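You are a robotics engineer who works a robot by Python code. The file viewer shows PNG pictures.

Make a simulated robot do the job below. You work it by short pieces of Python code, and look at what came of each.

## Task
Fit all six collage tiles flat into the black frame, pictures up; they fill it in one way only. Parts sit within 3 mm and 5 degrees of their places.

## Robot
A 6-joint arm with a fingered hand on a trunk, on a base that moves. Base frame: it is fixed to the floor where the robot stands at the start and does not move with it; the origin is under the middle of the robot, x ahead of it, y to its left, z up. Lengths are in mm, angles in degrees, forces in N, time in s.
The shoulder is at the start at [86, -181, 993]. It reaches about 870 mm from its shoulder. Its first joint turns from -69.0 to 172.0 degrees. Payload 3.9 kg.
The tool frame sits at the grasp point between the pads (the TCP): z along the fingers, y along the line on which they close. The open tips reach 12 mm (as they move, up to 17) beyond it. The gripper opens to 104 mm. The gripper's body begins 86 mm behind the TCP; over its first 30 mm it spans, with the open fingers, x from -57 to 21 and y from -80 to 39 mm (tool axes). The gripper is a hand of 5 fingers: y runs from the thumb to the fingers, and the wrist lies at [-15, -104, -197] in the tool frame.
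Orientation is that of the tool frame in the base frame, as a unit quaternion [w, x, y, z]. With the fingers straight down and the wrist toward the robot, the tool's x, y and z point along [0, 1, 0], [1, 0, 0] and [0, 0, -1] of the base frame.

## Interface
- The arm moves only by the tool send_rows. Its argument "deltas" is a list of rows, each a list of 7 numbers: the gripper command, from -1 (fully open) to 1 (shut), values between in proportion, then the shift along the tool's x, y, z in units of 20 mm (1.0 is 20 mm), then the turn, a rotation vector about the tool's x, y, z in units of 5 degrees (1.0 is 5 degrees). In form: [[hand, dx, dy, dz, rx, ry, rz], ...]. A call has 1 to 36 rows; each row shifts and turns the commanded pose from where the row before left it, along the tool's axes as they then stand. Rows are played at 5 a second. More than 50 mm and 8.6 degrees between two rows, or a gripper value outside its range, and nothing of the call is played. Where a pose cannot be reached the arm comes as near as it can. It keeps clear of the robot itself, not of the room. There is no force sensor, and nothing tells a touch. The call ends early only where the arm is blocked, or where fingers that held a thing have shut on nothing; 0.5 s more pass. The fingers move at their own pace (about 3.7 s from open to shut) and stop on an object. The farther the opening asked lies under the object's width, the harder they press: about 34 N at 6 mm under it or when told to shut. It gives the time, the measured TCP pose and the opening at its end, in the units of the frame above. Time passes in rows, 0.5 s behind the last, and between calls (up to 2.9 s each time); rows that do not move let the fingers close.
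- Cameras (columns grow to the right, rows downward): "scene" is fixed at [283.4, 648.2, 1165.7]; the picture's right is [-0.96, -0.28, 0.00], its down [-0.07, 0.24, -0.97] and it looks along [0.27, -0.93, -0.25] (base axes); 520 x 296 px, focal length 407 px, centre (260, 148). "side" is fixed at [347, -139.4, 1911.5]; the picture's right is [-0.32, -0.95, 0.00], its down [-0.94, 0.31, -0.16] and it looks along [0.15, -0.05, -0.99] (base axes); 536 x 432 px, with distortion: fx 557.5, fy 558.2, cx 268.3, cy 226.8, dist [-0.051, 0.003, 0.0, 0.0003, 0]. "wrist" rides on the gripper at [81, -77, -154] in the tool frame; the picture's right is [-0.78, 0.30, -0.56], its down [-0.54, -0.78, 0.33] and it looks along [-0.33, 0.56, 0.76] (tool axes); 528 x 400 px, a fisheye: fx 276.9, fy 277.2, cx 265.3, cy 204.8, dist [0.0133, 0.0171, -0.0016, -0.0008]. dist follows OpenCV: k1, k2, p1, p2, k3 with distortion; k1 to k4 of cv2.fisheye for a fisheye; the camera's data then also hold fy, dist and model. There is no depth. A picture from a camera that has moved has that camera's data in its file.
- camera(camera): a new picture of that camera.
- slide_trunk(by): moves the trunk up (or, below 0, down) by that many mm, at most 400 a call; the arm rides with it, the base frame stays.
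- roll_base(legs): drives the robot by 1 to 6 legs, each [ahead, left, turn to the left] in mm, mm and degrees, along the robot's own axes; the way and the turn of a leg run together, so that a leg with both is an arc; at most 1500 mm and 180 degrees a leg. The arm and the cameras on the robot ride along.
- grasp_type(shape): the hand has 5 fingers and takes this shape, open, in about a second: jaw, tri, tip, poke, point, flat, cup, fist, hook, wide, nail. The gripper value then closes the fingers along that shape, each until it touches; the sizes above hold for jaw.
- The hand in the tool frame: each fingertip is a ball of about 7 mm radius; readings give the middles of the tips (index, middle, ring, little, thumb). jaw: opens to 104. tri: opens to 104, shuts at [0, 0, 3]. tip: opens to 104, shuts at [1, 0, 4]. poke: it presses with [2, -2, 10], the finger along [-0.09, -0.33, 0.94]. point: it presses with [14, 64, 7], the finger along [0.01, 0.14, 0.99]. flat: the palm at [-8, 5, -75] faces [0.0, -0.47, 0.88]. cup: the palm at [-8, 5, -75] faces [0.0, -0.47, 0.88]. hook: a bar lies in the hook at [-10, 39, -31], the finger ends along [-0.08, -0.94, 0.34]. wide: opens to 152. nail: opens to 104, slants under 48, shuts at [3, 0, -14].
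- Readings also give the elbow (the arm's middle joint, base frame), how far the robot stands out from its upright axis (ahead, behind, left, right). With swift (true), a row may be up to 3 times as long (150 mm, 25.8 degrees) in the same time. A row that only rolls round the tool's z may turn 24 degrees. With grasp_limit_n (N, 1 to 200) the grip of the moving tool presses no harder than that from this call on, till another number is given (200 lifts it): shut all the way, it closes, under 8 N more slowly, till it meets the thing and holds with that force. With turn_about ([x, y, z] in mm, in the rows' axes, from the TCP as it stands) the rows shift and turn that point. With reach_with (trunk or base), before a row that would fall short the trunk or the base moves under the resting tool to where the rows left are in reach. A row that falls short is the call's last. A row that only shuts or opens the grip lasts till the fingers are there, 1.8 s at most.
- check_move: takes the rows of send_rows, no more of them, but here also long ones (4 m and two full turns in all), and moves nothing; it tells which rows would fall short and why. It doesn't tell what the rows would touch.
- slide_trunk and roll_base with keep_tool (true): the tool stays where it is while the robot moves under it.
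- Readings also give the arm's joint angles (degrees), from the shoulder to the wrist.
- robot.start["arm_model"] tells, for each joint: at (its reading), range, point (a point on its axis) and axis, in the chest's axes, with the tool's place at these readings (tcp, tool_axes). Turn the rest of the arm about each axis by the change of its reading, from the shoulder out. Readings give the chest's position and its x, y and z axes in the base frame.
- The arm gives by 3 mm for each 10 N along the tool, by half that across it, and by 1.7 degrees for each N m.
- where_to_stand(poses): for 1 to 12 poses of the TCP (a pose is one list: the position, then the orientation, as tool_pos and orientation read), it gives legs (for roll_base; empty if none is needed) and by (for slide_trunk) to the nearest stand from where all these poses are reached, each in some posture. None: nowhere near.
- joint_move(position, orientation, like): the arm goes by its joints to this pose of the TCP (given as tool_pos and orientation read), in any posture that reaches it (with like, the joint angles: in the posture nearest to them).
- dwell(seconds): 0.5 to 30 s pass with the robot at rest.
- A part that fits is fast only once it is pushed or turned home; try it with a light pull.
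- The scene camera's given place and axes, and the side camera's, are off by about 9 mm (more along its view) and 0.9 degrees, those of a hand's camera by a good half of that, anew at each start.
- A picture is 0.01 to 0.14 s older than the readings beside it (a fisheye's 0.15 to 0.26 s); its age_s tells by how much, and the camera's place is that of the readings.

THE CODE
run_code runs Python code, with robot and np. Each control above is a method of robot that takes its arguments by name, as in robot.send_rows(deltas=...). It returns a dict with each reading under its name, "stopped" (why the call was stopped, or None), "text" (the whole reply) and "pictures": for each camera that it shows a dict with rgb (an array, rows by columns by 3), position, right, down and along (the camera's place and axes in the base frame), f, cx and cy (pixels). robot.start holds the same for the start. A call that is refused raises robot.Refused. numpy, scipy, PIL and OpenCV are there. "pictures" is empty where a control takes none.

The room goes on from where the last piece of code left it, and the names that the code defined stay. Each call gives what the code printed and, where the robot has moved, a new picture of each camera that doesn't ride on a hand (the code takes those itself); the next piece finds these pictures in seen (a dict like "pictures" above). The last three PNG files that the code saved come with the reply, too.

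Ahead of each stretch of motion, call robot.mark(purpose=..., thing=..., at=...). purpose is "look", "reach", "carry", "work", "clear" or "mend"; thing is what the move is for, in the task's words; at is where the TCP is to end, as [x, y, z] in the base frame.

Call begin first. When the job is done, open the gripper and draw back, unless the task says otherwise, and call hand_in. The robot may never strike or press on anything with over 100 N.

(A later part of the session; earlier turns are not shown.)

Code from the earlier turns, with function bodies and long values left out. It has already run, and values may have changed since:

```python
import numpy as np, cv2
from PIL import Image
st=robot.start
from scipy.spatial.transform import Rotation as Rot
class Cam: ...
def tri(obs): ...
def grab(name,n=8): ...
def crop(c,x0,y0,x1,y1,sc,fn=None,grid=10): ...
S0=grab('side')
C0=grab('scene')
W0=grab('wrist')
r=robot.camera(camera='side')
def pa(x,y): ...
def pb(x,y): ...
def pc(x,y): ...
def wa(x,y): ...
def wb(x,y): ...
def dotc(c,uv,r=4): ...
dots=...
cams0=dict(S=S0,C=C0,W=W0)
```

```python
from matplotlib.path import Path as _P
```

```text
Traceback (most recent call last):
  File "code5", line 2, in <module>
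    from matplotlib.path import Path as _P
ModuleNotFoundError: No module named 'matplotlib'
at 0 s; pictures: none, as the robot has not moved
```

```python
LAY={'P1':([(0,0),(0,1),(0,2),(1,0),(1,1)],(0,1)),
     'P2':([(0,3),(1,3),(2,3),(1,2),(2,2)],(1,3)),
     'N':([(2,0),(3,0),(4,0),(4,1),(5,1)],(4,0)),
     'L1':([(3,1),(3,2),(3,3),(2,1)],(3,2)),
     'L2':([(4,3),(5,3),(6,3),(4,2)],(5,3)),
     'U':([(6,0),(6,1),(6,2),(5,0),(5,2)],(6,1))}
# all tilings
def rots(c):
    out=[]
    for k in range(4):
        m=min(c);out.append([(x-m[0],y-m[1]) for x,y in c]);c=[(-y,x) for x,y in c]
    return out
sols=[]
def rec(g,left):
    if not left: sols.append(dict(g));return
    e=min((x,y) for x in range(7) for y in range(4) if (x,y) not in g)
    for n in left:
        for r in rots(LAY[n][0]):
            cs=[(e[0]+x,e[1]+y) for x,y in r]
            if all(0<=x<7 and 0<=y<4 and (x,y) not in g for x,y in cs):
                rec({**g,**{c:n for c in cs}},[l for l in left if l!=n])
rec({},list(LAY))
for s in sols:
    print('\n'.join(' '.join('%-2s'%s[(x,y)] for x in range(7)) for y in range(4)));print()
def outline(cells,k):
    cs={(x-k[0],-(y-k[1])) for x,y in cells};E={}
    for a,b in cs:
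        if (a,b-1) not in cs:E[(a-.5,b-.5)]=(a+.5,b-.5)
        if (a+1,b) not in cs:E[(a+.5,b-.5)]=(a+.5,b+.5)
        if (a,b+1) not in cs:E[(a+.5,b+.5)]=(a-.5,b+.5)
        if (a-1,b) not in cs:E[(a-.5,b+.5)]=(a-.5,b-.5)
    p=min(E);L=[p]
    while E[L[-1]]!=p:L.append(E[L[-1]])
    L=np.array(L);V=[];N=[]
    for i in range(len(L)):
        d0=L[i]-L[i-1];d1=L[(i+1)%len(L)]-L[i]
        if not np.allclose(d0,d1):
            V.append(L[i]);N.append(np.array([d0[1],-d0[0]])+np.array([d1[1],-d1[0]]))
    return np.array(V),np.array(N)   # ccw, outward corner offsets
OUT={n:outline(*LAY[n]) for n in LAY}
def Rz(d):
    t=np.radians(d);return np.array([[np.cos(t),-np.sin(t),0],[np.sin(t),np.cos(t),0],[0,0,1]])
def q2R(q): return Rot.from_quat([q[1],q[2],q[3],q[0]]).as_matrix()
def R2q(R):
    q=Rot.from_matrix(R).as_quat();return [q[3],q[0],q[1],q[2]]
def rv(d): return cv2.Rodrigues(np.radians(np.array(d,float)))[0]
# first guesses from side corners (local cell coords, pixel)
ini={'P1':[((-.5,-1.5),pb(607,340)),((-.5,1.5),pb(877,252)),((1.5,1.5),pb(942,428)),((1.5,-.5),pb(762,484))],
 'P2':[((1.5,-.5),pb(1206,68)),((-1.5,-.5),pb(1432,231)),((1.5,1.5),pb(1100,207)),((-.5,1.5),pb(1248,315))],
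 'N':[((1.5,-1.5),pa(847,150)),((-.5,-1.5),pa(1063,121)),((-2.5,.5),pa(1314,298)),((.5,.5),pa(985,345))],
 'L1':[((.5,-1.5),pa(524,408)),((-.5,-1.5),pa(530,517)),((-1.5,1.5),pa(200,657)),((.5,1.5),pa(190,438))],
 'L2':[((-1.5,-.5),pa(701,764)),((1.5,-.5),pa(811,1082)),((1.5,.5),pa(917,1046)),((-1.5,1.5),pa(911,688))],
 'U':[((.5,1.5),pa(222,834)),((.5,-1.5),pa(481,1042)),((-1.5,-1.5),pa(336,1218)),((-1.5,1.5),pa(75,1008))]}
PAR={}
for n,l in ini.items():
    a=np.array([complex(*p) for p,_ in l]);w=S0.onz([u for _,u in l],823);b=w[:,0]+1j*w[:,1]
    s=((a-a.mean()).conj()*(b-b.mean())).sum()/(abs(a-a.mean())**2).sum();t=b.mean()-s*a.mean()
    PAR[n+'@0']=np.array([t.real,t.imag,np.degrees(np.angle(s))]);print(n,PAR[n+'@0'].round(1),abs(s).round(2),abs(s*a+t-b).round(1))
w=S0.onz([pb(74,655),pb(847,584),pb(908,1066),pb(116,1144)],828);print(w.mean(0),[np.linalg.norm(w[i]-w[i-1]).round(1) for i in range(4)],np.degrees(np.arctan2(*(w[1]-w[0])[1::-1])))
w=S0.onz([pb(121,701),pb(803,634),pb(852,1022),pb(158,1090)],828);print(w.mean(0),[np.linalg.norm(w[i]-w[i-1]).round(1) for i in range(4)])
R0=q2R(st['orientation']);p0=np.array(st['tool_pos'])
print((W0.pos-p0)@R0,R0.T@W0.R)
tips=np.array(st['fingertips'])@R0.T+p0
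print(W0.proj(tips),C0.proj(tips),S0.proj(tips),S0.proj(W0.pos))
```

```text
P1 P1 N  N  N  U  U 
P1 P1 L1 L1 N  N  U 
P1 P2 P2 L1 L2 U  U 
P2 P2 P2 L1 L2 L2 L2

L2 L2 L2 L1 P2 P2 P2
U  U  L2 L1 P2 P2 P1
U  N  N  L1 L1 P1 P1
U  U  N  N  N  P1 P1

P1 [ 634.1 -424.4  179.9] 32.48 [0.5 0.5 0.3 0.5]
P2 [ 628.8 -618.2   33.5] 31.81 [0.3 0.4 0.6 0.9]
N [ 708.8 -172.6   79.9] 32.11 [0.3 0.5 0.1 0.2]
L1 [715.6  29.2 -13.3] 32.42 [0.  0.1 0.2 0.2]
L2 [ 555.8  -57.1 -178.3] 32.2 [0.5 0.4 0.7 0.6]
U [579.1  82.  -56.4] 32.07 [0.4 0.5 0.7 0.5]
[ 493.66349614 -277.53901958  828.        ] [np.float64(162.8), np.float64(258.8), np.float64(162.0), np.float64(259.1)] -103.05868055719364
[ 493.7960548  -276.56396171  828.        ] [np.float64(129.6), np.float64(227.9), np.float64(130.3), np.float64(227.5)]
[  82.9370099  -77.        -154.3660014] [[-0.77512607 -0.53650293 -0.33368276]
 [ 0.29713122 -0.77563638  0.55686735]
 [-0.55757745  0.33249484  0.76062775]]
[[280.91859771 191.76838472]
 [295.7154289  201.16291124]
 [312.87602394 211.06275334]
 [342.0724219  215.68154005]
 [236.70433689 338.89638472]] [[353.58561636  67.32158341]
 [353.23104359  67.22241109]
 [353.92465013  65.48098674]
 [355.41510739  57.6011481 ]
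 [403.21072701  67.75455259]] [[437.22484842 262.34801655]
 [446.82206564 257.72440213]
 [458.38747948 254.12126305]
 [473.78962522 250.13845068]
 [469.83561557 338.25639617]] [[457.66958487 382.70215648]]
at 0 s; pictures: none, as the robot has not moved
```

```python
from scipy.ndimage import map_coordinates, gaussian_filter1d
from scipy.sparse import lil_matrix
PRI={}
def setp(k,v,s=None):
    PAR[k]=np.atleast_1d(np.array(v,float))
    if s is not None: PRI[k]=(PAR[k].copy(),np.ones(len(PAR[k]))*np.array(s,float))
setp('cS',np.zeros(6),[6,6,10,.6,.6,.6]);setp('cC',np.zeros(6),[6,6,10,.6,.6,.6]);setp('cW',np.zeros(6),[3,3,5,.35,.35,.35])
setp('zt',815,50);setp('cell',32.3,2);setp('gap',0.5,1);setp('th',8,2)
setp('F@0',[493.7,-277,-103.06]);setp('Fin',[114,65],3);setp('Fw',16,2);setp('Fh',[4,12],2)
for c in 'SCW': setp('bias'+c,0,0.3)
KN={'P1':(11,27),'P2':(10,25),'N':(11,22),'L1':(13,19),'L2':(10,22),'U':(11,27)}  # radius,height (rough)
VIEWS={}
def addview(name,kind,cam,state,reading=None,sig=(0.5,0.1)):
    VIEWS[name]=dict(kind=kind,cam=cam,state=dict(state),rd=reading)
    if kind=='W': setp('v'+name,np.zeros(6),[sig[0]]*3+[sig[1]]*3)
def getcam(name,P=None):
    P=P or PAR;v=VIEWS[name];c=v['cam'].copy()
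    d=P['c'+v['kind']]
    if v['kind']=='W': d=d+P['v'+name]
    c.pos=c.pos+c.R@d[:3];c.R=c.R@rv(d[3:]);return c
def camkeys(name):
    k=VIEWS[name]['kind'];return ['c'+k]+(['v'+name] if k=='W' else [])
def objpose(key,P,view=None):
    p=P[key]
    if len(p)==3: return Rz(p[2]),np.array([p[0],p[1],P['zt'][0]+(P['Fh'][0] if '@in' in key else 0)])
    # held: pose relative to the (corrected) wrist camera, expressed through the nominal tool frame
    c=getcam(view,P);d=P['cW'];Rn=c.R@rv(d[3:]).T;pn=c.pos-Rn@d[:3]
    Rt=Rn@RTC.T;pt=pn-Rt@PTC
    return Rt@heldR(p),pt+Rt@p[:3]
FLIP=np.array([[0,1,0],[1,0,0],[0,0,-1.]])
def heldR(p): return FLIP@rv([p[3],p[4],0])@Rz(p[5])
def geom(n,P):
    """list of loops: (vertices ccw-with-material-on-left, z0, z1)"""
    if n=='F':
        a,b=P['Fin'];w=P['Fw'][0];sq=np.array([[-1,-1],[1,-1],[1,1],[-1,1.]])
        return [(sq*[a+w,b+w],0,P['Fh'][1]),(sq[::-1]*[a,b],P['Fh'][0],P['Fh'][1])]
    V,N=OUT[n];return [(V*P['cell'][0]-N*P['gap'][0],0,P['th'][0])]
def edgepts(key,P,view,L,I,T,Z):
    n=key.split('@')[0];R,t=objpose(key,P,view);G=geom(n,P);out=np.zeros((len(I),3))
    for l,(V,z0,z1) in enumerate(G):
        m=L==l;i=I[m];out[m,:2]=V[i]*(1-T[m,None])+V[(i+1)%len(V)]*T[m,None]
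        out[m,2]=np.array([z0,z1,P['Fh'][0]])[Z[m]]
    return out@R.T+t
def inside(n,X,P,m=0.3):
    if n=='F':
        a,b=P['Fin'];w=P['Fw'][0];ax,ay=abs(X[...,0]),abs(X[...,1])
        return (ax<a+w-m)&(ay<b+w-m)&((ax>a+m)|(ay>b+m))&(X[...,2]<P['Fh'][1]-m)&(X[...,2]>0)
    c=P['cell'][0];cells,k=LAY[n];g=P['gap'][0]+m
    def inc(dx,dy):
        o=np.zeros(X.shape[:-1],bool);ia=np.round((X[...,0]+dx)/c);ib=np.round((X[...,1]+dy)/c)
        for x,y in cells:o|=(ia==x-k[0])&(ib==k[1]-y)
        return o
    o=inc(g,g)&inc(-g,g)&inc(g,-g)&inc(-g,-g)&(X[...,2]<P['th'][0]-m)&(X[...,2]>m)
    return o|((np.hypot(X[...,0],X[...,1])<KN[n][0]+3.5)&(X[...,2]>P['th'][0]+1)&(X[...,2]<P['th'][0]+KN[n][1]+3))
EDG={}
def measure(view,key,rng=2.5,mask=None,ming=6,step=2.5,minw=2.6):
    c=getcam(view);n=key.split('@')[0];R,t=objpose(key,PAR,view);rows=[]
    for l,(V,z0,z1) in enumerate(geom(n,PAR)):
        for i in range(len(V)):
            A,B=V[i],V[(i+1)%len(V)];d=(B-A)/np.linalg.norm(B-A);nw=R@np.array([d[1],-d[0],0])
            mid=R@np.r_[(A+B)/2,z1]+t;vis=(c.pos-mid)@nw>0
            uv=c.proj([R@np.r_[A,z1]+t,R@np.r_[B,z1]+t,mid,R@np.r_[(A+B)/2,z0]+t,mid+R@np.r_[d,0]]);ln=np.linalg.norm(uv[1]-uv[0])
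            tg=uv[4]-uv[2];tg/=np.linalg.norm(tg);dd=uv[3]-uv[2];wd=abs(tg[0]*dd[1]-tg[1]*dd[0])
            if n=='F':
                zs=[1] if not vis else ([0] if l==1 else ([2,0] if wd>8 else []))
            else: zs=[1] if (not vis or wd<0.25) else ([0,1] if wd>minw else [])
            k=int((ln-5)/step)
            if k<1: continue
            for z in zs:
                for tt in np.linspace(3/ln,1-3/ln,k): rows.append((l,i,tt,z,vis))
    if not rows: EDG.pop((view,key),None);return 0
    rows=np.array(rows);L,I,T,Z,VS=rows[:,0].astype(int),rows[:,1].astype(int),rows[:,2],rows[:,3].astype(int),rows[:,4]>0
    X=edgepts(key,PAR,view,L,I,T,Z);uv=c.proj(X);tg=c.proj(edgepts(key,PAR,view,L,I,T+1e-3,Z))-uv
    tg/=np.linalg.norm(tg,axis=1,keepdims=True);nm=np.c_[-tg[:,1],tg[:,0]]
    H,W=c.img.shape[:2];ok=(uv[:,0]>5)&(uv[:,0]<W-6)&(uv[:,1]>5)&(uv[:,1]<H-6)
    dr=c.pos-X;dr/=np.linalg.norm(dr,axis=1,keepdims=True);Q=X[:,None]+dr[:,None]*np.arange(1,160,1.0)[None,:,None]
    for n2,k2 in VIEWS[view]['state'].items():
        R2,t2=objpose(k2,PAR,view);ok&=~inside(n2,(Q-t2)@R2,PAR,0.3 if (k2==key or '@h' not in k2) else -3).any(1)
    mask=VIEWS[view].get('mask') if mask is None else mask
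    if mask is not None: ok&=~mask[np.clip(uv[:,1].round().astype(int),0,H-1),np.clip(uv[:,0].round().astype(int),0,W-1)]
    s=np.arange(-rng-1,rng+1.01,0.1);prof=0
    for a in(-1,0,1):
        q=uv[:,None]+a*tg[:,None]+nm[:,None]*s[None,:,None]
        prof=prof+np.stack([map_coordinates(c.img[...,ch].astype(float),[q[...,1],q[...,0]],order=3,mode='nearest') for ch in range(3)],-1)/3
    g=gaussian_filter1d(prof,4,axis=1,order=1,mode='nearest')*10
    gl=g@np.array([.3,.59,.11]);gm=np.sqrt(gl**2+0.15*((g-gl[...,None])**2).sum(-1))
    pk=np.zeros_like(gm,bool);pk[:,1:-1]=(gm[:,1:-1]>=gm[:,:-2])&(gm[:,1:-1]>gm[:,2:]);pk&=abs(s)[None]<=rng
    if n!='F':
        pk&=~((VS&(Z==1))[:,None]&(gl>0));pk&=~((VS&(Z==0))[:,None]&(gl<0))
    else: pk&=gl>0
    sc=gm*pk*np.exp(-0.5*(s/rng)**2);j=sc.argmax(1);ar=np.arange(len(j));ok&=(sc[ar,j]>0)&(gm[ar,j]>ming)
    if ok.sum()==0: EDG.pop((view,key),None);return 0
    EDG[(view,key)]=dict(L=L[ok],I=I[ok],T=T[ok],Z=Z[ok],uv=(uv+nm*s[j][:,None])[ok],nm=nm[ok],sg=np.tanh(gl[ar,j]/40)[ok])
    return ok.sum()
DOT={};PTS=[]   # DOT[view]={name:uv}; PTS: (view, X known, uv, sigma)
def blocks():
    B=[]
    for k,(m,s) in PRI.items(): B.append(([k],lambda P,k=k,m=m,s=s:(P[k]-m)/s,False,('pri',k)))
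    for v,o in DOT.items():
        if not o: continue
        ks=list(o);U=np.array([o[k] for k in ks])
        B.append((camkeys(v)+['zt']+ks,lambda P,v=v,ks=ks,U=U:(getcam(v,P).proj([[*P[k],P['zt'][0]+0.1] for k in ks])-U).ravel()/0.15,True,('dot',v)))
    for (v,key),e in EDG.items():
        gk=['Fin','Fw','Fh'] if key[0]=='F' else ['cell','gap','th','Fh'];bk='bias'+VIEWS[v]['kind']
        B.append((camkeys(v)+['zt',key,bk]+gk,lambda P,v=v,key=key,e=e,bk=bk:(((getcam(v,P).proj(edgepts(key,P,v,e['L'],e['I'],e['T'],e['Z']))-e['uv'])*e['nm']).sum(1)+P[bk][0]*e['sg'])/0.4,True,(v,key)))
    for v,X,U,s in PTS:
        B.append((camkeys(v),lambda P,v=v,X=X,U=U,s=s:(getcam(v,P).proj(X)-U).ravel()/s,True,('pts',v)))
    return B+EXTRA
EXTRA=[]
def solve(free=None,it=6,verbose=False):
    global SD
    B=blocks();used={k for b in B for k in b[0]}
    free=[k for k in (free or PAR) if k in used];off={};n=0
    for k in free: off[k]=n;n+=len(PAR[k])
    B=[b for b in B if any(k in off for k in b[0])]
    for _ in range(it):
        H=np.eye(n)*1e-4;g=np.zeros(n)
        for ks,f,rob,nm in B:
            r=f(PAR);w=1/(1+(r/1.5)**2) if rob else np.ones(len(r));idx=[];J=[]
            for k in dict.fromkeys(ks):
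                if k not in off: continue
                for j in range(len(PAR[k])):
                    P=dict(PAR);x=PAR[k].copy();x[j]+=1e-3;P[k]=x;J.append((f(P)-r)/1e-3);idx.append(off[k]+j)
            J=np.array(J);H[np.ix_(idx,idx)]+=(J*w)@J.T;g[idx]+=(J*w)@r
        dx=-np.linalg.solve(H,g)
        for k in free: PAR[k]=PAR[k]+dx[off[k]:off[k]+len(PAR[k])]
        if abs(dx).max()<3e-3: break
    sd=np.sqrt(np.diag(np.linalg.inv(H)));SD={k:sd[off[k]:off[k]+len(PAR[k])] for k in free}
    if verbose:
        print(' '.join('%s:%d/%.2f'%('-'.join(nm),len(f(PAR)),1.48*np.median(abs(f(PAR)))) for ks,f,rob,nm in B if rob))
def show(*ks):
    for k in ks: print(k,PAR[k].round(2),'+-',SD.get(k,np.zeros(1)).round(2))
def overlay(view,box,sc,fn,keys=None):
    c=getcam(view);o=crop(c,*box,sc,grid=20)
    f=lambda uv:np.round((uv-np.array(box[:2]))*sc*16).astype(np.int32)
    for n,key in VIEWS[view]['state'].items():
        if keys and key not in keys: continue
        R,t=objpose(key,PAR,view)
        for V,z0,z1 in geom(n,PAR):
            Q=np.concatenate([np.linspace(V[i-1],V[i],12) for i in range(len(V))])
            cv2.polylines(o,[f(c.proj(np.c_[Q,np.full(len(Q),z1)]@R.T+t))],True,(0,255,0),1,cv2.LINE_AA,4)
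        e=EDG.get((view,key))
        if e:
            for u,z in zip(f(e['uv']),e['Z']): cv2.circle(o,tuple(int(a) for a in u),28,(255,0,0) if z==1 else (0,0,255),-1,cv2.LINE_AA,4)
    Image.fromarray(o).save(fn)
np.set_printoptions(suppress=True,linewidth=160)
STATE={n:n+'@0' for n in list(LAY)+['F']}
for k,c in cams0.items(): addview(k+'0',k,c,STATE,st)
for k,o in dots.items():
    setp(k,S0.onz(o['S'],815)[0][:2])
    for n in o: DOT.setdefault(n+'0',{})[k]=o[n]
PTS.append(('C0',tips[[0,4]],np.array([[355.3,72.4],[406.2,73.3]]),0.8))
PTS.append(('W0',tips[[0,1,2]],np.array([[277.7,191.2],[293,202.7],[311,210.5]]),1.0))
solve(verbose=True);show('cS','cC','cW','zt')
```

```text
dot-S0:26/0.38 dot-C0:16/0.39 dot-W0:22/0.45 pts-C0:4/0.36 pts-W0:6/0.86
cS [ 1.09 -4.85  6.05  0.16  0.21 -0.18] +- [3.5  4.04 5.06 0.23 0.18 0.21]
cC [ 1.52  4.67  3.25  0.8  -0.2  -0.78] +- [3.98 2.02 6.76 0.06 0.2  0.07]
cW [ 1.41  0.26 -0.58  0.09  0.15  0.31] +- [0.86 0.92 1.9  0.16 0.15 0.18]
zt [818.37] +- [2.48]
at 0 s; pictures: none, as the robot has not moved
```

```python
cs=getcam('S0');zt=PAR['zt'][0]
for n,l in ini.items():
    a=np.array([complex(*p) for p,_ in l]);w=cs.onz([u for _,u in l],zt+8);b=w[:,0]+1j*w[:,1]
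    s=((a-a.mean()).conj()*(b-b.mean())).sum()/(abs(a-a.mean())**2).sum();t=b.mean()-s*a.mean()
    PAR[n+'@0']=np.array([t.real,t.imag,np.degrees(np.angle(s))])
w=cs.onz([pb(74,655),pb(847,584),pb(908,1066),pb(116,1144)],zt+12);PAR['F@0'][:2]=w.mean(0)[:2]
m=np.zeros((400,528),np.uint8);cv2.fillPoly(m,[np.array([[266,186],[335,150],[370,148],[528,250],[528,400],[380,400],[350,315],[230,360],[218,335],[290,255],[345,228],[300,222]])],1)
VIEWS['W0']['mask']=m>0
for it in range(3):
    for v in (['S0'] if it==0 else ['S0','C0','W0']):
        for key in STATE.values(): measure(v,key,rng=2 if it<2 else 1.3)
    solve(verbose=it==2)
show('cS','cC','cW','zt','cell','gap','th','Fin','Fw','Fh','biasS','biasC','biasW',*STATE.values())
overlay('S0',(80,80,480,290),4,'a.png');overlay('C0',(90,135,340,280),6,'b.png');overlay('W0',(20,0,290,240),5,'c.png')
print(tri([(getcam('S0'),np.array([397/3,103/3])),(getcam('C0'),np.array([340/3,170/3]))]))
print(tri([(getcam('W0'),np.array([965/2,447/2])),(getcam('C0'),np.array([893/3,166/3]))]))
print(getcam('S0').onz([[223/3,910/3],[1600/3,850/3],[238/3,62/3]],zt))
```

```text
dot-S0:26/0.35 dot-C0:16/0.66 dot-W0:22/0.62 S0-P1@0:21/0.38 S0-P2@0:26/0.09 S0-N@0:33/0.39 S0-L1@0:20/0.46 S0-L2@0:29/0.29 S0-U@0:35/0.63 S0-F@0:245/0.22 C0-P1@0:13/0.64 C0-P2@0:5/0.48 C0-N@0:36/0.27 C0-L1@0:49/0.26 C0-L2@0:43/0.29 C0-U@0:52/0.30 C0-F@0:105/0.31 W0-P1@0:39/0.31 W0-N@0:45/0.27 W0-L1@0:8/0.70 W0-L2@0:21/0.16 W0-U@0:35/0.27 W0-F@0:231/0.25 pts-C0:4/0.54 pts-W0:6/0.81
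cS [ 0.82 -3.82  5.77  0.2   0.22 -0.16] +- [2.87 3.42 4.76 0.19 0.14 0.21]
cC [ 1.39  4.66  3.29  0.8  -0.21 -0.83] +- [3.92 1.85 6.32 0.04 0.2  0.06]
cW [ 1.57  0.23 -0.4   0.07  0.11  0.32] +- [0.81 0.88 1.81 0.16 0.13 0.18]
zt [818.24] +- [2.37]
cell [32.09] +- [0.23]
gap [0.41] +- [0.11]
th [8.73] +- [0.18]
Fin [112.88  64.51] +- [0.7  0.42]
Fw [16.03] +- [0.23]
Fh [ 7.32 15.84] +- [0.25 0.26]
biasS [-0.04] +- [0.06]
biasC [-0.09] +- [0.05]
biasW [-0.22] +- [0.05]
P1@0 [ 639.96 -430.83 -179.47] +- [2.49 1.43 0.37]
P2@0 [ 635.18 -623.58   33.89] +- [2.66 2.07 0.47]
N@0 [ 712.86 -178.88   80.12] +- [2.95 2.09 0.31]
L1@0 [719.36  21.11 -12.77] +- [3.19 3.08 0.39]
L2@0 [ 560.96  -64.72 -178.41] +- [2.24 2.32 0.36]
U@0 [583.72  73.16 -56.1 ] +- [2.59 3.13 0.31]
F@0 [ 499.3  -283.59 -102.93] +- [1.69 1.18 0.21]
(array([ 809.03794045,  -83.80928616, 1142.00352974]), [array([-0., -0.]), array([0., 0.])])
(array([ 587.23808797, -877.01864415, 1144.1164775 ]), [array([-1.2,  1. ]), array([-0.4, -0.9])])
[[ 496.34936381  202.86248062  818.36607004]
 [ 249.65022155 -663.70759884  818.36607004]
 [1070.2663403    39.93380366  818.36607004]]
at 0 s; pictures: a.png, b.png, c.png
```

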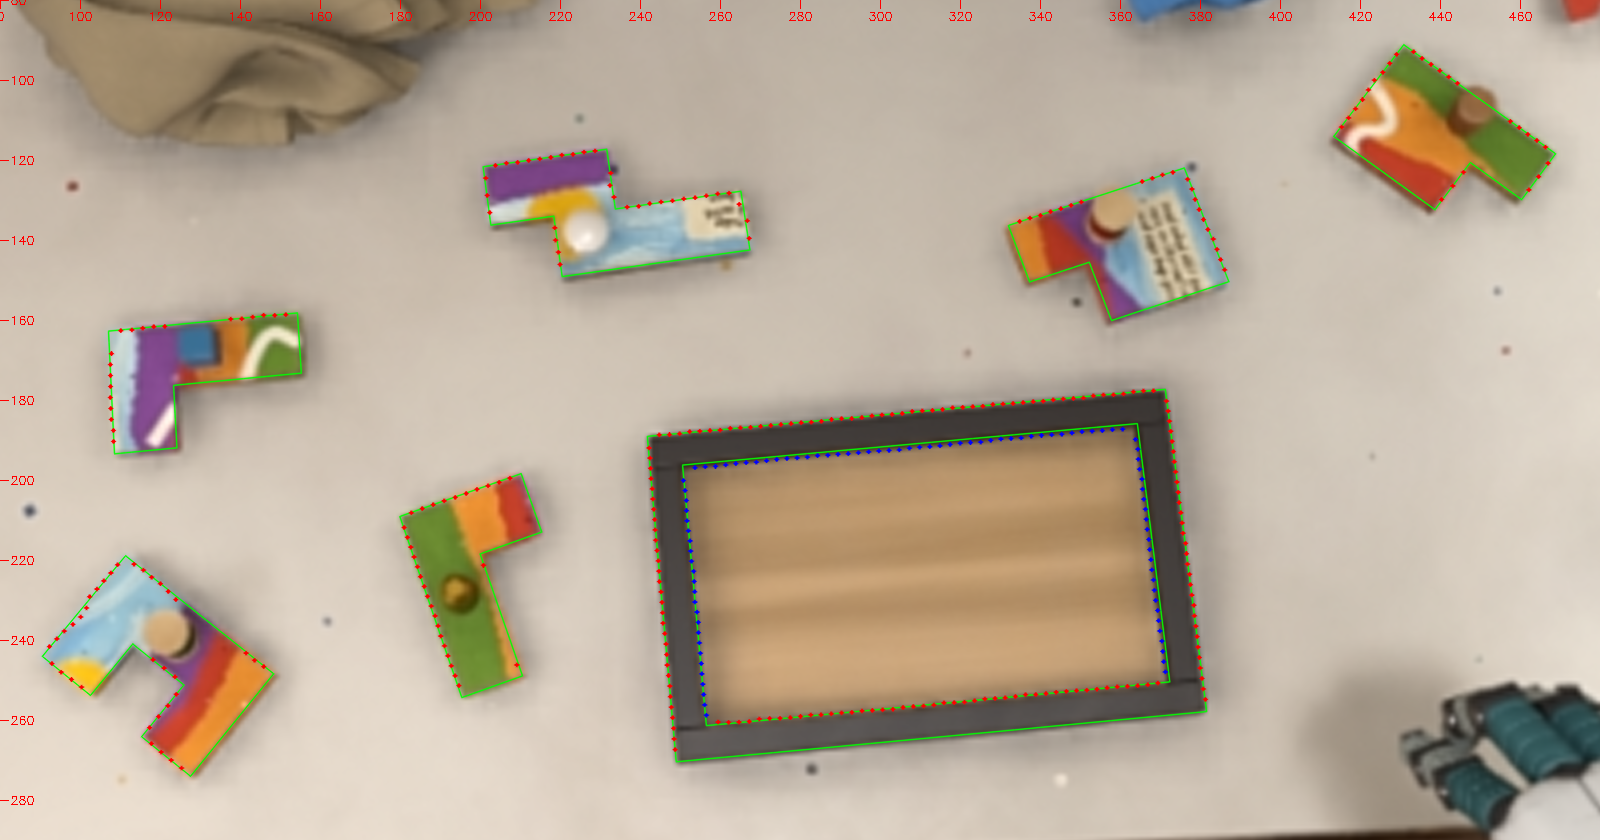

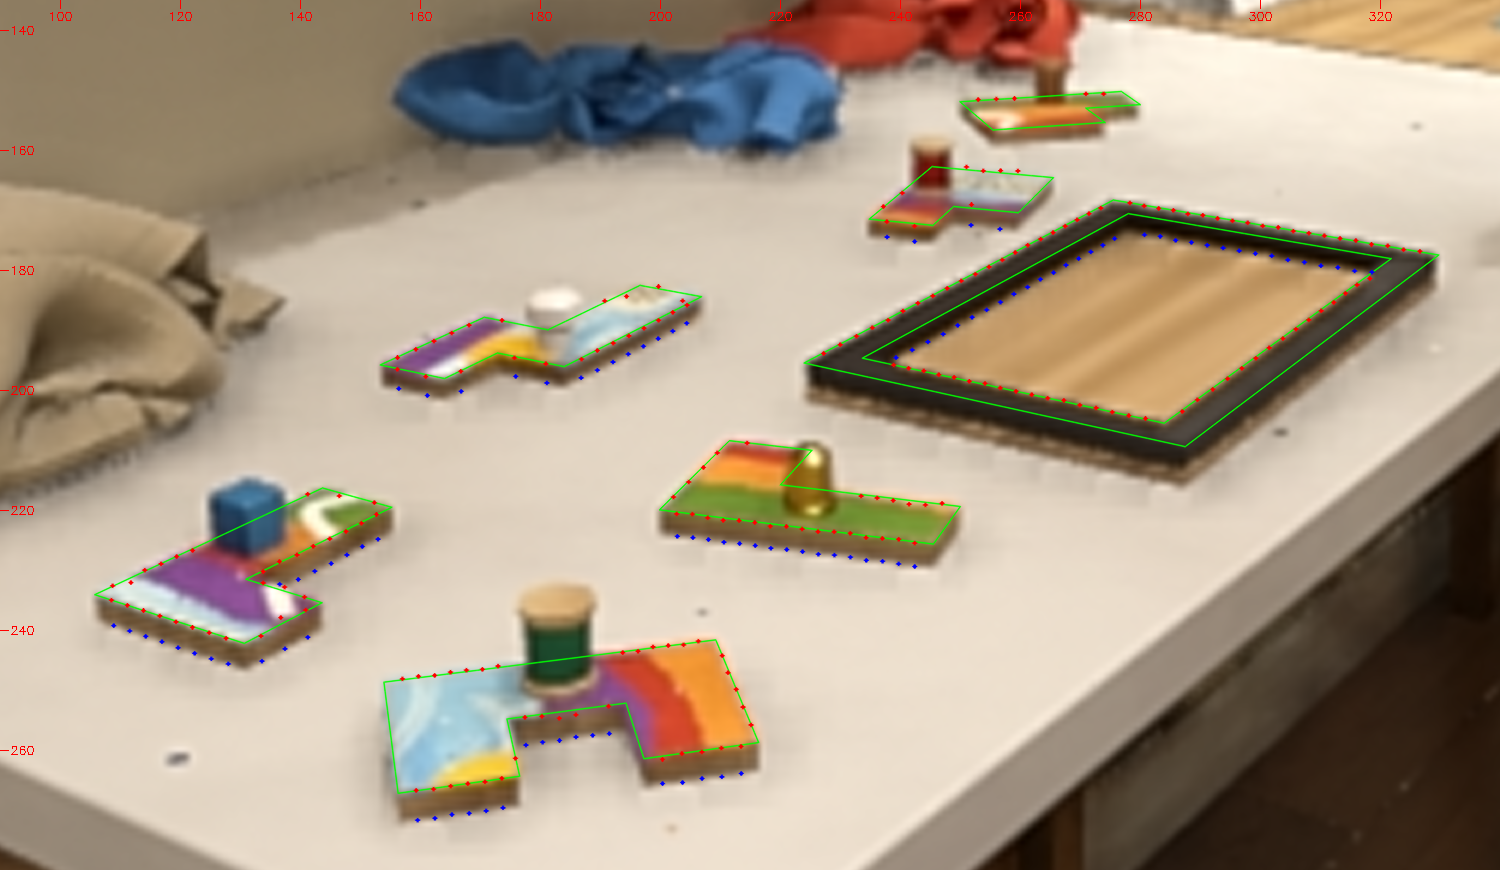

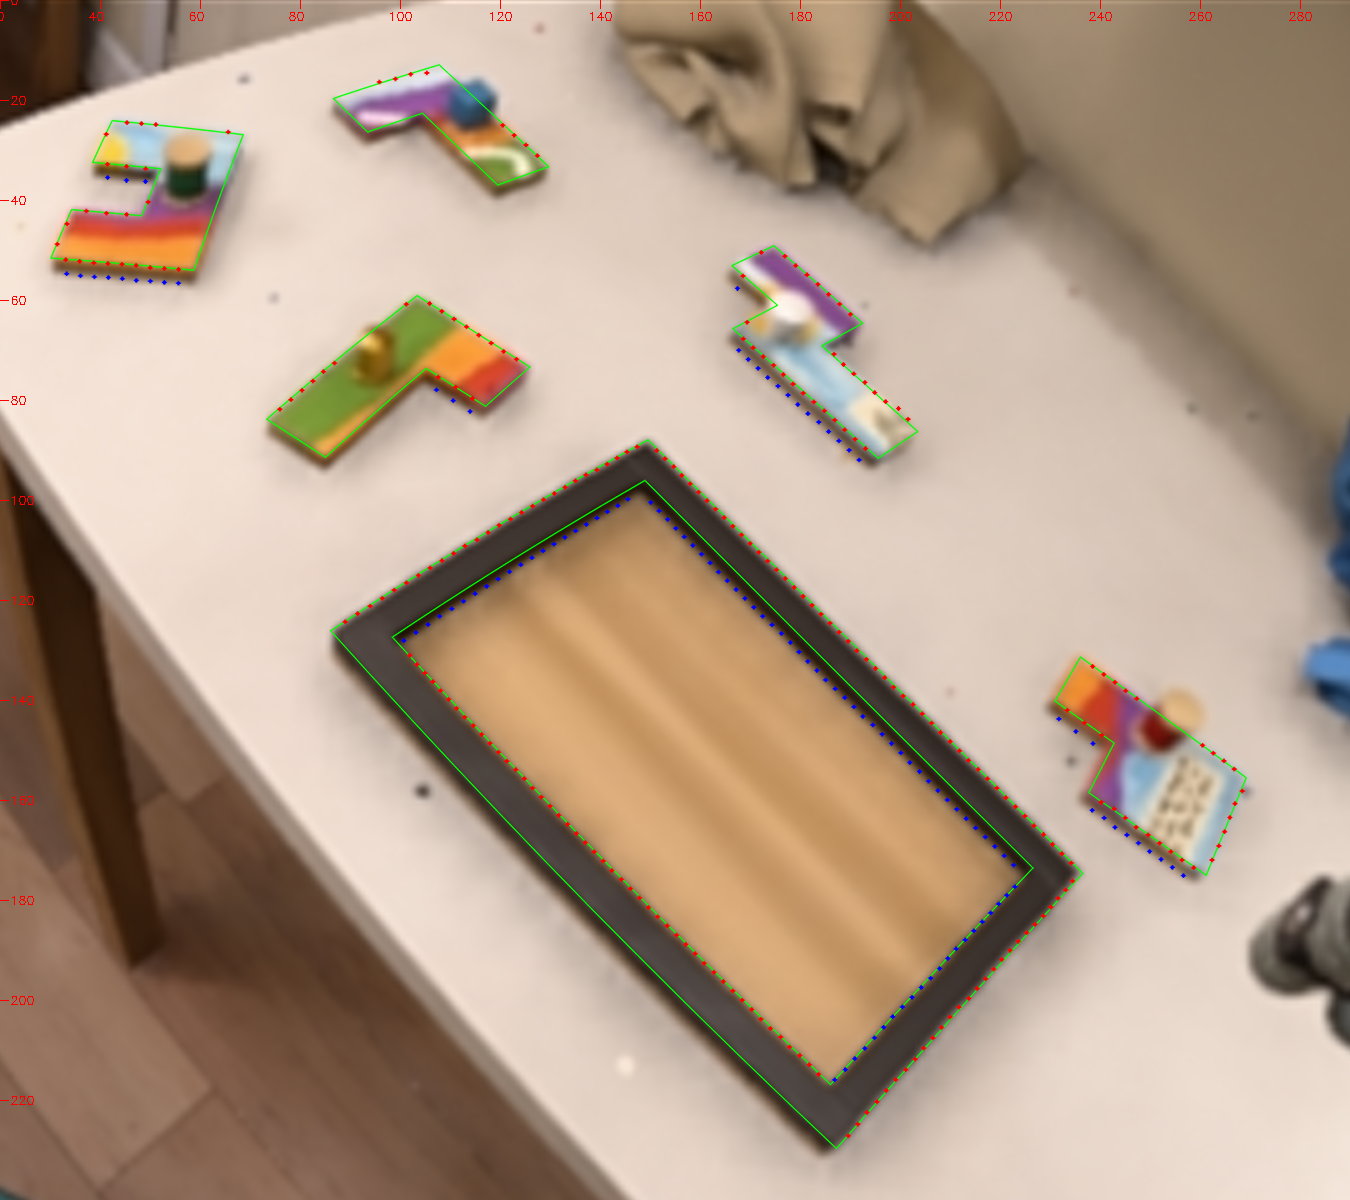

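```python
def Rtool(psi): return Rz(psi)@FLIP
def slot(n,F=None):
    F=PAR[STATE['F']] if F is None else F;k=LAY[n][1];c=PAR['cell'][0]
    p=Rz(F[2])@[(k[0]-3)*c,(1.5-k[1])*c,0];return np.array([F[0]+p[0],F[1]+p[1],F[2]])
def row(pa_,Ra,pb_,Rb,g):
    return [float(g),*(Ra.T@(pb_-pa_)/20),*(np.degrees(Rot.from_matrix(Ra.T@Rb).as_rotvec())/5)]
r=robot.check_move(deltas=[row(p0,R0,np.array([640,-431,845.]),Rtool(0),-1)]);print(r)
r=robot.check_move(deltas=[row(p0,R0,np.array([640,-431,845.]),Rtool(-90),-1)]);print(r)
r=robot.where_to_stand(poses=[[640,-431,845,*R2q(Rtool(-60))]]);print(r)
for n in LAY: print(n,PAR[n+'@0'].round(1),slot(n).round(1))
```

```text
{'stopped': None, 'text': "would fall short: row 1 (row 1: the arm can't take that pose from this posture; short by 430.0 mm and 0.0 degrees; another posture of the arm reaches the last pose; with reach_with the robot looks for a place from which the rows are in reach)\nfingertips at the last pose, as now bent (base frame): [[698.0, -423.0, 845.0], [699.0, -440.0, 844.0], [699.0, -457.0, 848.0], [697.0, -472.0, 867.0], [581.0, -430.0, 846.0]]", 'would fall short': "row 1 (row 1: the arm can't take that pose from this posture; short by 430.0 mm and 0.0 degrees; another posture of the arm reaches the last pose; with reach_with the robot looks for a place from which the rows are in reach)", 'fingertips at the last pose, as now bent (base frame)': [[698.0, -423.0, 845.0], [699.0, -440.0, 844.0], [699.0, -457.0, 848.0], [697.0, -472.0, 867.0], [581.0, -430.0, 846.0]], 'pictures': {}}
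{'stopped': None, 'text': 'would fall short: row 1 (row 1: joint 5 at its end (1 is at the shoulder); short by 414.0 mm and 84.0 degrees; another posture of the arm reaches the last pose; with reach_with the robot looks for a place from which the rows are in reach)\nfingertips at the last pose, as now bent (base frame): [[646.0, -487.0, 845.0], [629.0, -489.0, 844.0], [612.0, -489.0, 848.0], [597.0, -486.0, 867.0], [640.0, -370.0, 846.0]]', 'would fall short': 'row 1 (row 1: joint 5 at its end (1 is at the shoulder); short by 414.0 mm and 84.0 degrees; another posture of the arm reaches the last pose; with reach_with the robot looks for a place from which the rows are in reach)', 'fingertips at the last pose, as now bent (base frame)': [[646.0, -487.0, 845.0], [629.0, -489.0, 844.0], [612.0, -489.0, 848.0], [597.0, -486.0, 867.0], [640.0, -370.0, 846.0]], 'pictures': {}}
{'stopped': None, 'text': 'legs: []\nby: 0.0', 'legs': [], 'by': 0.0, 'pictures': {}}
P1 [ 640.  -430.8 -179.5] [ 536.5 -193.3 -102.9]
P2 [ 635.2 -623.6   33.9] [ 466.8 -210.3 -102.9]
N [ 712.9 -178.9   80.1] [ 539.  -325.6 -102.9]
L1 [719.4  21.1 -12.8] [ 483.7 -280.  -102.9]
L2 [ 561.   -64.7 -178.4] [ 438.  -335.4 -102.9]
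U [583.7  73.2 -56.1] [ 493.4 -381.  -102.9]
at 0 s; pictures: scene, side
```

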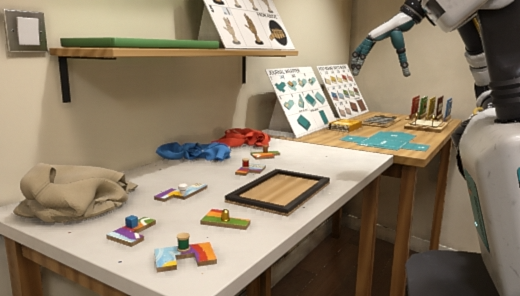

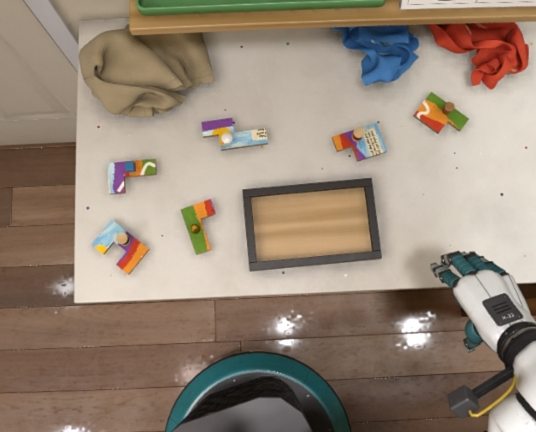

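```python
AM=st['arm_model'];JI=[0,1,3,4,5,6]
Q0=np.array(AM['at'])[JI];LIM=np.array(AM['range'])[JI];PT=np.array(AM['point'])[JI];AX=np.array(AM['axis'])[JI];AX/=np.linalg.norm(AX,axis=1,keepdims=True)
def orth(R):U,_,V=np.linalg.svd(R);return U@V
TA=orth(np.array(AM['tool_axes']).T);TC=np.array(AM['tcp'])
CH=(np.array(st['chest position']),orth(np.array(st['chest axes']).T))
def fk(q,ch=None,full=False):
    cp,cR=ch or CH;R=cR.copy();t=cp.copy();ps=[];ax=[]
    for i in range(6):
        ps.append(R@PT[i]+t);ax.append(R@AX[i])
        Ri=rv(AX[i]*(q[i]-Q0[i]));t=t+R@(PT[i]-Ri@PT[i]);R=R@Ri
    if full: return R@TC+t,R@TA,np.array(ps),np.array(ax)
    return R@TC+t,R@TA
def ik(p,R,q,ch=None,lim=True,n=40):
    q=np.array(q,float)
    for i in range(n):
        pp,RR,ps,ax=fk(q,ch,True)
        e=np.r_[(p-pp)/300,cv2.Rodrigues(R@RR.T)[0].ravel()]
        if np.linalg.norm(e)<2e-4: return q,True
        J=np.r_[np.cross(ax,pp-ps).T/300,ax.T]
        d=np.degrees(J.T@np.linalg.solve(J@J.T+1e-4*np.eye(6),e));m=abs(d).max()
        q=q+d*min(1,25/m)
        if lim:q=np.clip(q,LIM[:,0],LIM[:,1])
    return q,False
rng_=np.random.default_rng(0)
def allik(p,R,ch=None,n=40):
    S=[]
    for i in range(n):
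        q,ok=ik(np.array(p,float),R,rng_.uniform(LIM[:,0],LIM[:,1]),ch)
        if ok and not any(abs(q-s).max()<2 for s in S):S.append(q)
    return S
print(fk(Q0,full=True))
for psi in(-90,-60,-30,0,30,60,90,120,150):
    print(psi,[ (q.round(),fk(q,full=True)[2][2].round()) for q in allik([500,-283,850],Rtool(psi))])
q=Q0
for s in np.linspace(0,1,11):
    q,ok=ik(p0*(1-s)+s*np.array([640,-431,845.]),R0,q,lim=False);print(q.round(),ok)
```

```text
(array([ 285.05198327, -397.32057123, 1113.66374103]), array([[-0.00069781,  0.99999971,  0.00031835],
       [ 0.99999649,  0.00069862, -0.00255492],
       [-0.00255514,  0.00031657, -0.99999669]]), array([[  86.05320154, -111.36090348,  992.82846766],
       [  86.11174397, -181.0611282 ,  992.75603042],
       [  -1.10862422, -493.33964653, 1065.87876534],
       [  48.17623005, -466.55937783, 1150.42792469],
       [ 180.50965434, -411.86643105, 1310.93152711],
       [ 213.68138489, -412.00056677, 1267.04863408]]), array([[ 0.00000309, -1.        , -0.00001779],
       [-0.41822085,  0.00003663, -0.90834537],
       [-0.85694222,  0.33160517,  0.39457325],
       [ 0.51495903,  0.51858615,  0.68255813],
       [ 0.4249432 , -0.84596283,  0.32213378],
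       [ 0.60209131, -0.00158211, -0.79842567]]))
-90 []
-60 []
-30 [(array([  1., 145., 140.,  60., -44., 120.]), array([ 191., -373., 1243.]))]
0 [(array([  6., 123., 138.,  61., -40.,  78.]), array([ 150., -458., 1165.])), (array([  51.,   54.,  118., -124.,  103., -157.]), array([ 220., -449.,  848.])), (array([   4.,  134.,  116.,  -82.,   28., -137.]), array([ 168., -420., 1209.]))]
30 [(array([  46.,   51.,  131.,   70., -101.,   12.]), array([ 213., -437.,  823.])), (array([  3., 119., 110., -54.,  32., 160.]), array([ 153., -472., 1139.])), (array([  49.,   57.,  108., -105.,   94.,  172.]), array([ 208., -458.,  855.])), (array([  7., 126., 131.,  99., -23.,  18.]), array([ 148., -449., 1179.]))]
60 [(array([ 55.,  49.,  95., -98., 105., 140.]), array([ 244., -429.,  838.])), (array([  52.,   49.,  119.,   89., -105.,  -16.]), array([ 233., -433.,  833.])), (array([ -5., 122., 103., -22.,  43., 106.]), array([ 179., -462., 1143.]))]
90 [(array([-15., 133.,  93.,  -6.,  62.,  70.]), array([ 231., -424., 1167.]))]
120 [(array([-24., 144.,  83.,  -3.,  80.,  43.]), array([ 283., -378., 1175.]))]
150 []
[  87.  101.  123.  118. -112.   36.] True
[  81.   96.  126.  109. -108.   36.] False
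[  75.   91.  128.  102. -106.   37.] False
[  68.   87.  128.   95. -103.   37.] False
[  63.   83.  126.   89. -101.   36.] False
[ 53.  87. 123.  88. -91.  33.] False
[  55.   71.  119.   74. -100.   28.] True
[  59.   56.  113.   61. -107.   20.] True
[  61.   46.  106.   49. -108.   12.] True
[  64.   39.   98.   40. -106.    5.] True
[  66.   33.   88.   33. -101.   -1.] True
at 0 s; pictures: none, as the robot has not moved
```

```python
def skew(a):return np.array([[0,-a[2],a[1]],[a[2],0,-a[0]],[-a[1],a[0],0]])
SK=[skew(a) for a in AX]
def fkb(q):  # chest axes
    n=len(q);R=np.tile(np.eye(3),(n,1,1));t=np.zeros((n,3));ps=[];ax=[]
    for i in range(6):
        ps.append(R@PT[i]+t);ax.append(R@AX[i]);a=np.radians(q[:,i]-Q0[i])[:,None,None]
        Ri=np.eye(3)+np.sin(a)*SK[i]+(1-np.cos(a))*(SK[i]@SK[i]);t=t+np.einsum('nij,nj->ni',R,PT[i]-Ri@PT[i]);R=R@Ri
    return R@TC+t,R@TA,np.stack(ps,1),np.stack(ax,1)
def ikb(p,R,q,n=25):
    q=q.copy()
    for i in range(n):
        pp,RR,ps,ax=fkb(q);e=np.c_[(p-pp)/300,Rot.from_matrix(R@RR.transpose(0,2,1)).as_rotvec()]
        J=np.concatenate([np.cross(ax,pp[:,None]-ps)/300,ax],2).transpose(0,2,1)
        d=np.degrees(np.einsum('nji,nj->ni',J,np.linalg.solve(J@J.transpose(0,2,1)+3e-4*np.eye(6),e[...,None])[...,0]))
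        q=np.clip(q+d*np.minimum(1,20/(abs(d).max(1,keepdims=True)+1e-9)),LIM[:,0],LIM[:,1])
    return q,np.linalg.norm(e,axis=1)<2e-3,np.linalg.svd(J,compute_uv=False)[:,-1]
PS=np.arange(-180,181,5)
def yawscan(P,chs):
    """P: points (m,3); chs: list of chest poses -> ok[ch,m,psi], q, sigma"""
    cp=np.repeat([c[0] for c in chs],len(P),0);cR=np.repeat([c[1] for c in chs],len(P),0);PP=np.tile(P,(len(chs),1))
    pl=np.einsum('nji,nj->ni',cR,PP-cp);n=len(pl);OK=np.zeros((n,len(PS)),bool);Q=np.zeros((n,len(PS),6));SG=np.zeros((n,len(PS)))
    i0=list(PS).index(0)
    f=lambda i,q,k:ikb(pl,cR.transpose(0,2,1)@Rtool(PS[i]),q,k)
    Q[:,i0],OK[:,i0],SG[:,i0]=f(i0,np.tile([50,20,90,20,-70,0.],(n,1)),30)
    for d in(1,-1):
        i=i0
        while 0<=i+d<len(PS):
            Q[:,i+d],OK[:,i+d],SG[:,i+d]=f(i+d,Q[:,i],6);i+=d
    sh=(len(chs),len(P),len(PS));return OK.reshape(sh),Q.reshape(sh+(6,)),SG.reshape(sh)
names=list(LAY)
PTS12=np.array([[*PAR[n+'@0'][:2],845] for n in names]+[[*slot(n)[:2],851] for n in names])
def rngs(ok):
    o=[];i=0
    while i<len(PS):
        if ok[i]:
            j=i
            while j+1<len(PS) and ok[j+1]:j+=1
            o.append((int(PS[i]),int(PS[j])));i=j
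        i+=1
    return o
for bx,by in((0,0),(100,-100)):
  for dz in(0,120,200,280,338):
    ok,Q,SG=yawscan(PTS12,[(CH[0]+[bx,by,dz],CH[1])])
    print(bx,by,dz)
    print('   '+'; '.join('%s %s>%s'%(n,rngs(ok[0,i]),rngs(ok[0,i+6])) for i,n in enumerate(names)))
```

```text
0 0 0
   P1 [(-100, 70)]>[]; P2 [(-90, 0)]>[(45, 75)]; N [(-95, 85)]>[(5, 65)]; L1 [(35, 80)]>[(10, 80)]; L2 []>[(70, 95)]; U []>[(-70, -15), (40, 80)]
0 0 120
   P1 [(-130, 70)]>[(-35, 65)]; P2 [(-90, 0)]>[(-25, 5), (15, 85)]; N [(-95, 85)]>[(-75, 80)]; L1 [(35, 80)]>[(-75, 90)]; L2 [(40, 50)]>[(-75, -60), (-20, -20), (70, 75)]; U []>[(-75, -10), (40, 50)]
0 0 200
   P1 [(-120, 60)]>[(-100, -75), (-50, 85)]; P2 [(-80, -10)]>[(-100, -100), (-30, 90)]; N [(-85, 75)]>[(-100, 90)]; L1 [(30, 70)]>[(-95, 95)]; L2 [(35, 85)]>[(-85, 0), (55, 105)]; U []>[(-90, 95)]
0 0 280
   P1 [(-110, 50)]>[(-115, 100)]; P2 []>[(-115, 100)]; N [(-75, 60)]>[(-120, 100)]; L1 [(15, 55)]>[(-110, 100)]; L2 [(25, 115)]>[(-105, 110)]; U [(100, 125)]>[(-115, 105)]
0 0 338
   P1 [(-95, 35)]>[(-135, 120)]; P2 []>[(-125, 110)]; N [(-60, 45)]>[(-175, 135)]; L1 [(-10, 35)]>[(-125, 110)]; L2 [(15, 145)]>[(-120, 115)]; U [(80, 110)]>[(-140, 115)]
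100 -100 0
   P1 [(0, 65)]>[]; P2 [(-60, 55)]>[]; N [(20, 20)]>[(45, 90)]; L1 []>[]; L2 []>[(95, 125)]; U []>[(85, 90)]
100 -100 120
   P1 [(-75, 85)]>[(35, 75)]; P2 [(-100, 75)]>[(50, 85)]; N [(20, 75)]>[(-30, -10), (35, 95)]; L1 []>[(80, 100)]; L2 []>[]; U []>[(-70, -45), (85, 85)]
100 -100 200
   P1 [(-100, 90)]>[(50, 50)]; P2 [(-160, -155), (-140, 75)]>[(35, 100)]; N [(15, 100)]>[(-100, -95), (-40, 95)]; L1 []>[(55, 95)]; L2 [(60, 95)]>[(85, 120)]; U []>[(-95, -15), (70, 70)]
100 -100 280
   P1 [(-125, 105)]>[(40, 85)]; P2 [(-145, 60)]>[(40, 85)]; N [(5, 125)]>[(-110, 100)]; L1 []>[(-5, 100)]; L2 []>[(-115, -115), (-35, 115)]; U []>[(-110, 115)]
100 -100 338
   P1 [(-175, 130)]>[(30, 100)]; P2 [(-130, 45)]>[(30, 100)]; N [(-15, 110)]>[(-125, 110)]; L1 []>[(-15, 105)]; L2 []>[(-125, -85), (-65, 115)]; U []>[(-120, 115)]
at 0 s; pictures: none, as the robot has not moved
```

```python
def allb(p,R,ch,n=60):
    pl=ch[1].T@(np.array(p,float)-ch[0]);Rl=ch[1].T@R
    q,ok,sg=ikb(np.tile(pl,(n,1)),np.tile(Rl,(n,1,1)),rng_.uniform(LIM[:,0],LIM[:,1],(n,6)),45);S=[]
    for a,s in zip(q[ok],sg[ok]):
        if not any(abs(a-b[0]).max()<3 for b in S):S.append((a,s))
    return sorted(S,key=lambda a:a[0][1])
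for dz in(220,330):
  ch=(CH[0]+[0,0,dz],CH[1])
  for P in([500,-283,850],[584,73,845],[713,-179,845]):
    print(dz,P)
    for psi in range(-150,181,30):
        print('  ',psi,' | '.join('%s %.2f'%(q.round().astype(int),s) for q,s in allb(P,Rtool(psi),ch)))
```

```text
220 [500, -283, 850]
   -150 
   -120 
   -90 [  35   -9   97  -49 -109   73] 0.49
   -60 [ 28  -7 109 -39 -96  47] 0.41
   -30 [ 22   1 119 -17 -91  25] 0.33 | [-43 144 126  16 -50 157] 0.35
   0 [ 18  18 124  14 -87  10] 0.27 | [  19   47  113 -141   72 -162] 0.30 | [-41 129 120  -7 -33 135] 0.24
   30 [ 18  34 121  45 -80 -10] 0.26 | [  20   49  101 -116   66  157] 0.31 | [ -39  140  100  -99  -13 -147] 0.10
   60 [ 26  37 112  67 -88 -40] 0.29 | [  29   43   88 -105   82  119] 0.35 | [-41 131 109  46  17  32] 0.08
   90 [  38   31  100   73 -109  -68] 0.33 | [  40   36   75 -109  104   90] 0.36 | [-47 138  91  19  42  38] 0.34
   120 [-53 147  78   9  61  25] 0.33
   150 
   180 
220 [584, 73, 845]
   -150 
   -120 
   -90 
   -60 
   -30 
   0 
   30 
   60 [  45  -15   81 -163   87  127] 0.41
   90 [  55  -12   63 -152   96  101] 0.34
   120 [  69  -12   38 -152  102   73] 0.20
   150 
   180 
220 [713, -179, 845]
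   -150 
   -120 
   -90 [ 83  -5  24 141  93 -86] 0.03
   -60 [ 64 -14  46 -44 -81  71] 0.27 | [  63   -4   63  145   89 -124] 0.30
   -30 [ 56 -12  63 -31 -73  36] 0.37
   0 [ 55  -6  71  -6 -72   2] 0.41
   30 [ 59   1  68  19 -77 -29] 0.36 | [  60   13   57 -147   70  141] 0.32
   60 [ 70   5  50  35 -85 -61] 0.21 | [  72   14   30 -136   76  102] 0.17
   90 
   120 
   150 
   180 
330 [500, -283, 850]
   -150 
   -120 [  39   -6   71  -39 -111  115] 0.41
   -90 [ 29  -8  84 -45 -95  87] 0.48 | [  28    8   99  150  107 -101] 0.41
   -60 [ 21  -6  96 -38 -80  60] 0.45
   -30 [ 15   1 105 -18 -71  31] 0.42
   0 [ 13  12 109  10 -67   4] 0.40 | [-62 144 101 -26 -36 169] 0.26
   30 [ 15  23 107  39 -69 -24] 0.38 | [  16   37   88 -121   57  142] 0.34 | [ -62  146   86  -80  -27 -161] 0.16
   60 [ 24  27  98  58 -82 -55] 0.39 | [  26   35   75 -110   74  105] 0.38 | [-62 147  99  87  31   1] 0.17
   90 [  35   24   84   61 -102  -84] 0.35 | [  37   30   61 -116   94   76] 0.34
   120 [  48   26   50 -132  110   47] 0.28
   150 
   180 
330 [584, 73, 845]
   -150 
   -120 
   -90 
   -60 
   -30 
   0 
   30 
   60 [  42  -12   64 -159   69  119] 0.35
   90 [ 53 -22  55  19 -85 -78] 0.26 | [  54  -10   43 -151   78   90] 0.23
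   120 
   150 
   180 
330 [713, -179, 845]
   -150 
   -120 
   -90 
   -60 [ 69 -12  14 -48 -62  90] 0.08 | [  65   -3   39  143   71 -111] 0.14
   -30 [ 55 -10  44 -34 -54  47] 0.25 | [  54    2   56  162   61 -146] 0.30
   0 [ 53  -5  54  -7 -52   4] 0.31
   30 [ 58   1  49  21 -59 -36] 0.23 | [  60   11   34 -142   51  128] 0.19
   60 
   90 
   120 
   150 
   180
at 0 s; pictures: none, as the robot has not moved
```

```python
import time,itertools
def chest(bx,by,h,dz,base=None):
    c=base or CH
    return (Rz(h)@c[0]+[bx,by,dz],Rz(h)@c[1])
PS=np.arange(-150,151,10)
def scan(P,chs):
    cp=np.array([c[0] for c in chs]);cR=np.array([c[1] for c in chs])
    pl=np.einsum('cji,cmj->cmi',cR,P[None]-cp[:,None]);RT=np.array([Rtool(p) for p in PS])
    Rl=np.einsum('cji,pjk->cpik',cR,RT);sh=(len(chs),len(P),len(PS))
    pl=np.broadcast_to(pl[:,:,None],sh+(3,)).reshape(-1,3);Rl=np.broadcast_to(Rl[:,None],sh+(3,3)).reshape(-1,3,3)
    rel=np.degrees(np.arctan2(Rl[:,1,1],Rl[:,0,1]))
    az=np.degrees(np.arctan2(pl[:,1]+177,pl[:,0]-38))
    q=np.tile([35,10,85,0,-75,0.],(len(pl),1));q[:,1]=np.clip(-az*.8+rel*.12,-20,90);q[:,3]=np.clip(rel*.6-az*.5,-60,80);q[:,5]=-rel*.9
    q,ok,sg=ikb(pl,Rl,q,14);ok&=(q[:,4]<0)&(q[:,1]<100)
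    mg=np.minimum(q-LIM[:,0],LIM[:,1]-q);mg[:,2]=np.minimum((q[:,2]-22)/2,144-q[:,2])
    return np.where(ok,mg.min(1),-50).reshape(sh),q.reshape(sh+(6,))
wrap=lambda a:(a+180)%360-180
def tilescore(M,flip=0):
    out=np.full((len(M),6),-99.);arg=np.zeros((len(M),6,2))
    for i,n in enumerate(names):
        d0=wrap(slot(n)[2]+flip-PAR[n+'@0'][2])
        for d in (d0,d0-360*np.sign(d0)):
            k=int(round(d/10))
            for a in range(len(PS)):
                if not 0<=a+k<len(PS):continue
                if n=='L1' and abs((PS[a]+12.8+45)%90-45)>5:continue
                s=np.minimum(M[:,i,a],M[:,i+6,a+k]);b=s>out[:,i];out[b,i]=s[b];arg[b,i]=(PS[a],PS[a+k])
    return out,arg
t=time.time()
nrm=np.array([.962,-.273]);tan=np.array([.273,.962])
G=[(*(nrm*a+tan*b),h,dz) for a in(0,60,110) for b in(-300,-220,-140,-60) for h in(15,35,55) for dz in(180,260,335)]
M,Q=scan(PTS12,[chest(*g) for g in G]);sc,arg=tilescore(M);print(time.time()-t)
for j in np.argsort(-np.sort(sc,1)[:,:2].sum(1))[:12]: print(np.round(G[j]),sc[j].round(),arg[j].astype(int).tolist())
```

```text
1.6343162059783936
[  19. -151.   35.  335.] [27. 24. 26. 15. 33.  6.] [[-10, 70], [-90, 130], [-40, 140], [80, -10], [70, 150], [20, -30]]
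[  46. -242.   35.  335.] [32. 23. 21. 10. 20.  7.] [[20, 100], [-100, 120], [-40, 140], [80, -10], [70, 150], [70, 20]]
[ 41. -74.  15. 335.] [32.  8. 14.  9. 14.  8.] [[-10, 70], [-100, 120], [-70, 110], [80, -10], [50, 130], [120, 70]]
[ 41. -74.  35. 335.] [23. 23. 32. 14. 15.  1.] [[-60, 20], [-70, 150], [-40, 140], [80, -10], [130, -150], [-100, -150]]
[ 89. -88.  15. 335.] [27. 17. 15. 15. 11.  3.] [[10, 90], [-110, 110], [100, -80], [80, -10], [60, 140], [130, 80]]
[  -2. -228.   35.  260.] [18. 20. 21.  9. 23.  1.] [[-50, 30], [-100, 120], [-50, 130], [80, -10], [70, 150], [20, -30]]
[  68. -165.   35.  335.] [20. 21. 31. 15.  5.  1.] [[-70, 10], [-90, 130], [-40, 140], [80, -10], [-80, 0], [30, -20]]
[  19. -151.   15.  260.] [23.  7. 10. -1.  0.  2.] [[-30, 50], [-120, 100], [-70, 110], [80, -10], [50, 130], [130, 80]]
[  19. -151.   15.  180.] [12.  1. 10.  5.  1. -3.] [[-50, 30], [-120, 100], [-80, 100], [80, -10], [60, 140], [150, 100]]
[  19. -151.   15.  335.] [29.  7.  6. -7.  4.  3.] [[-10, 70], [-110, 110], [-60, 120], [-10, -100], [50, 130], [110, 60]]
[  -2. -228.   35.  335.] [ 37.  22.  15. -50.  24.  13.] [[10, 90], [-100, 120], [-50, 130], [-10, -100], [70, 150], [70, 20]]
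[ -82. -289.   55.  335.] [ 33.  17.  12. -50.  32.  14.] [[-30, 50], [-90, 130], [-30, 150], [-10, -100], [70, 150], [10, -40]]
at 0 s; pictures: none, as the robot has not moved
```

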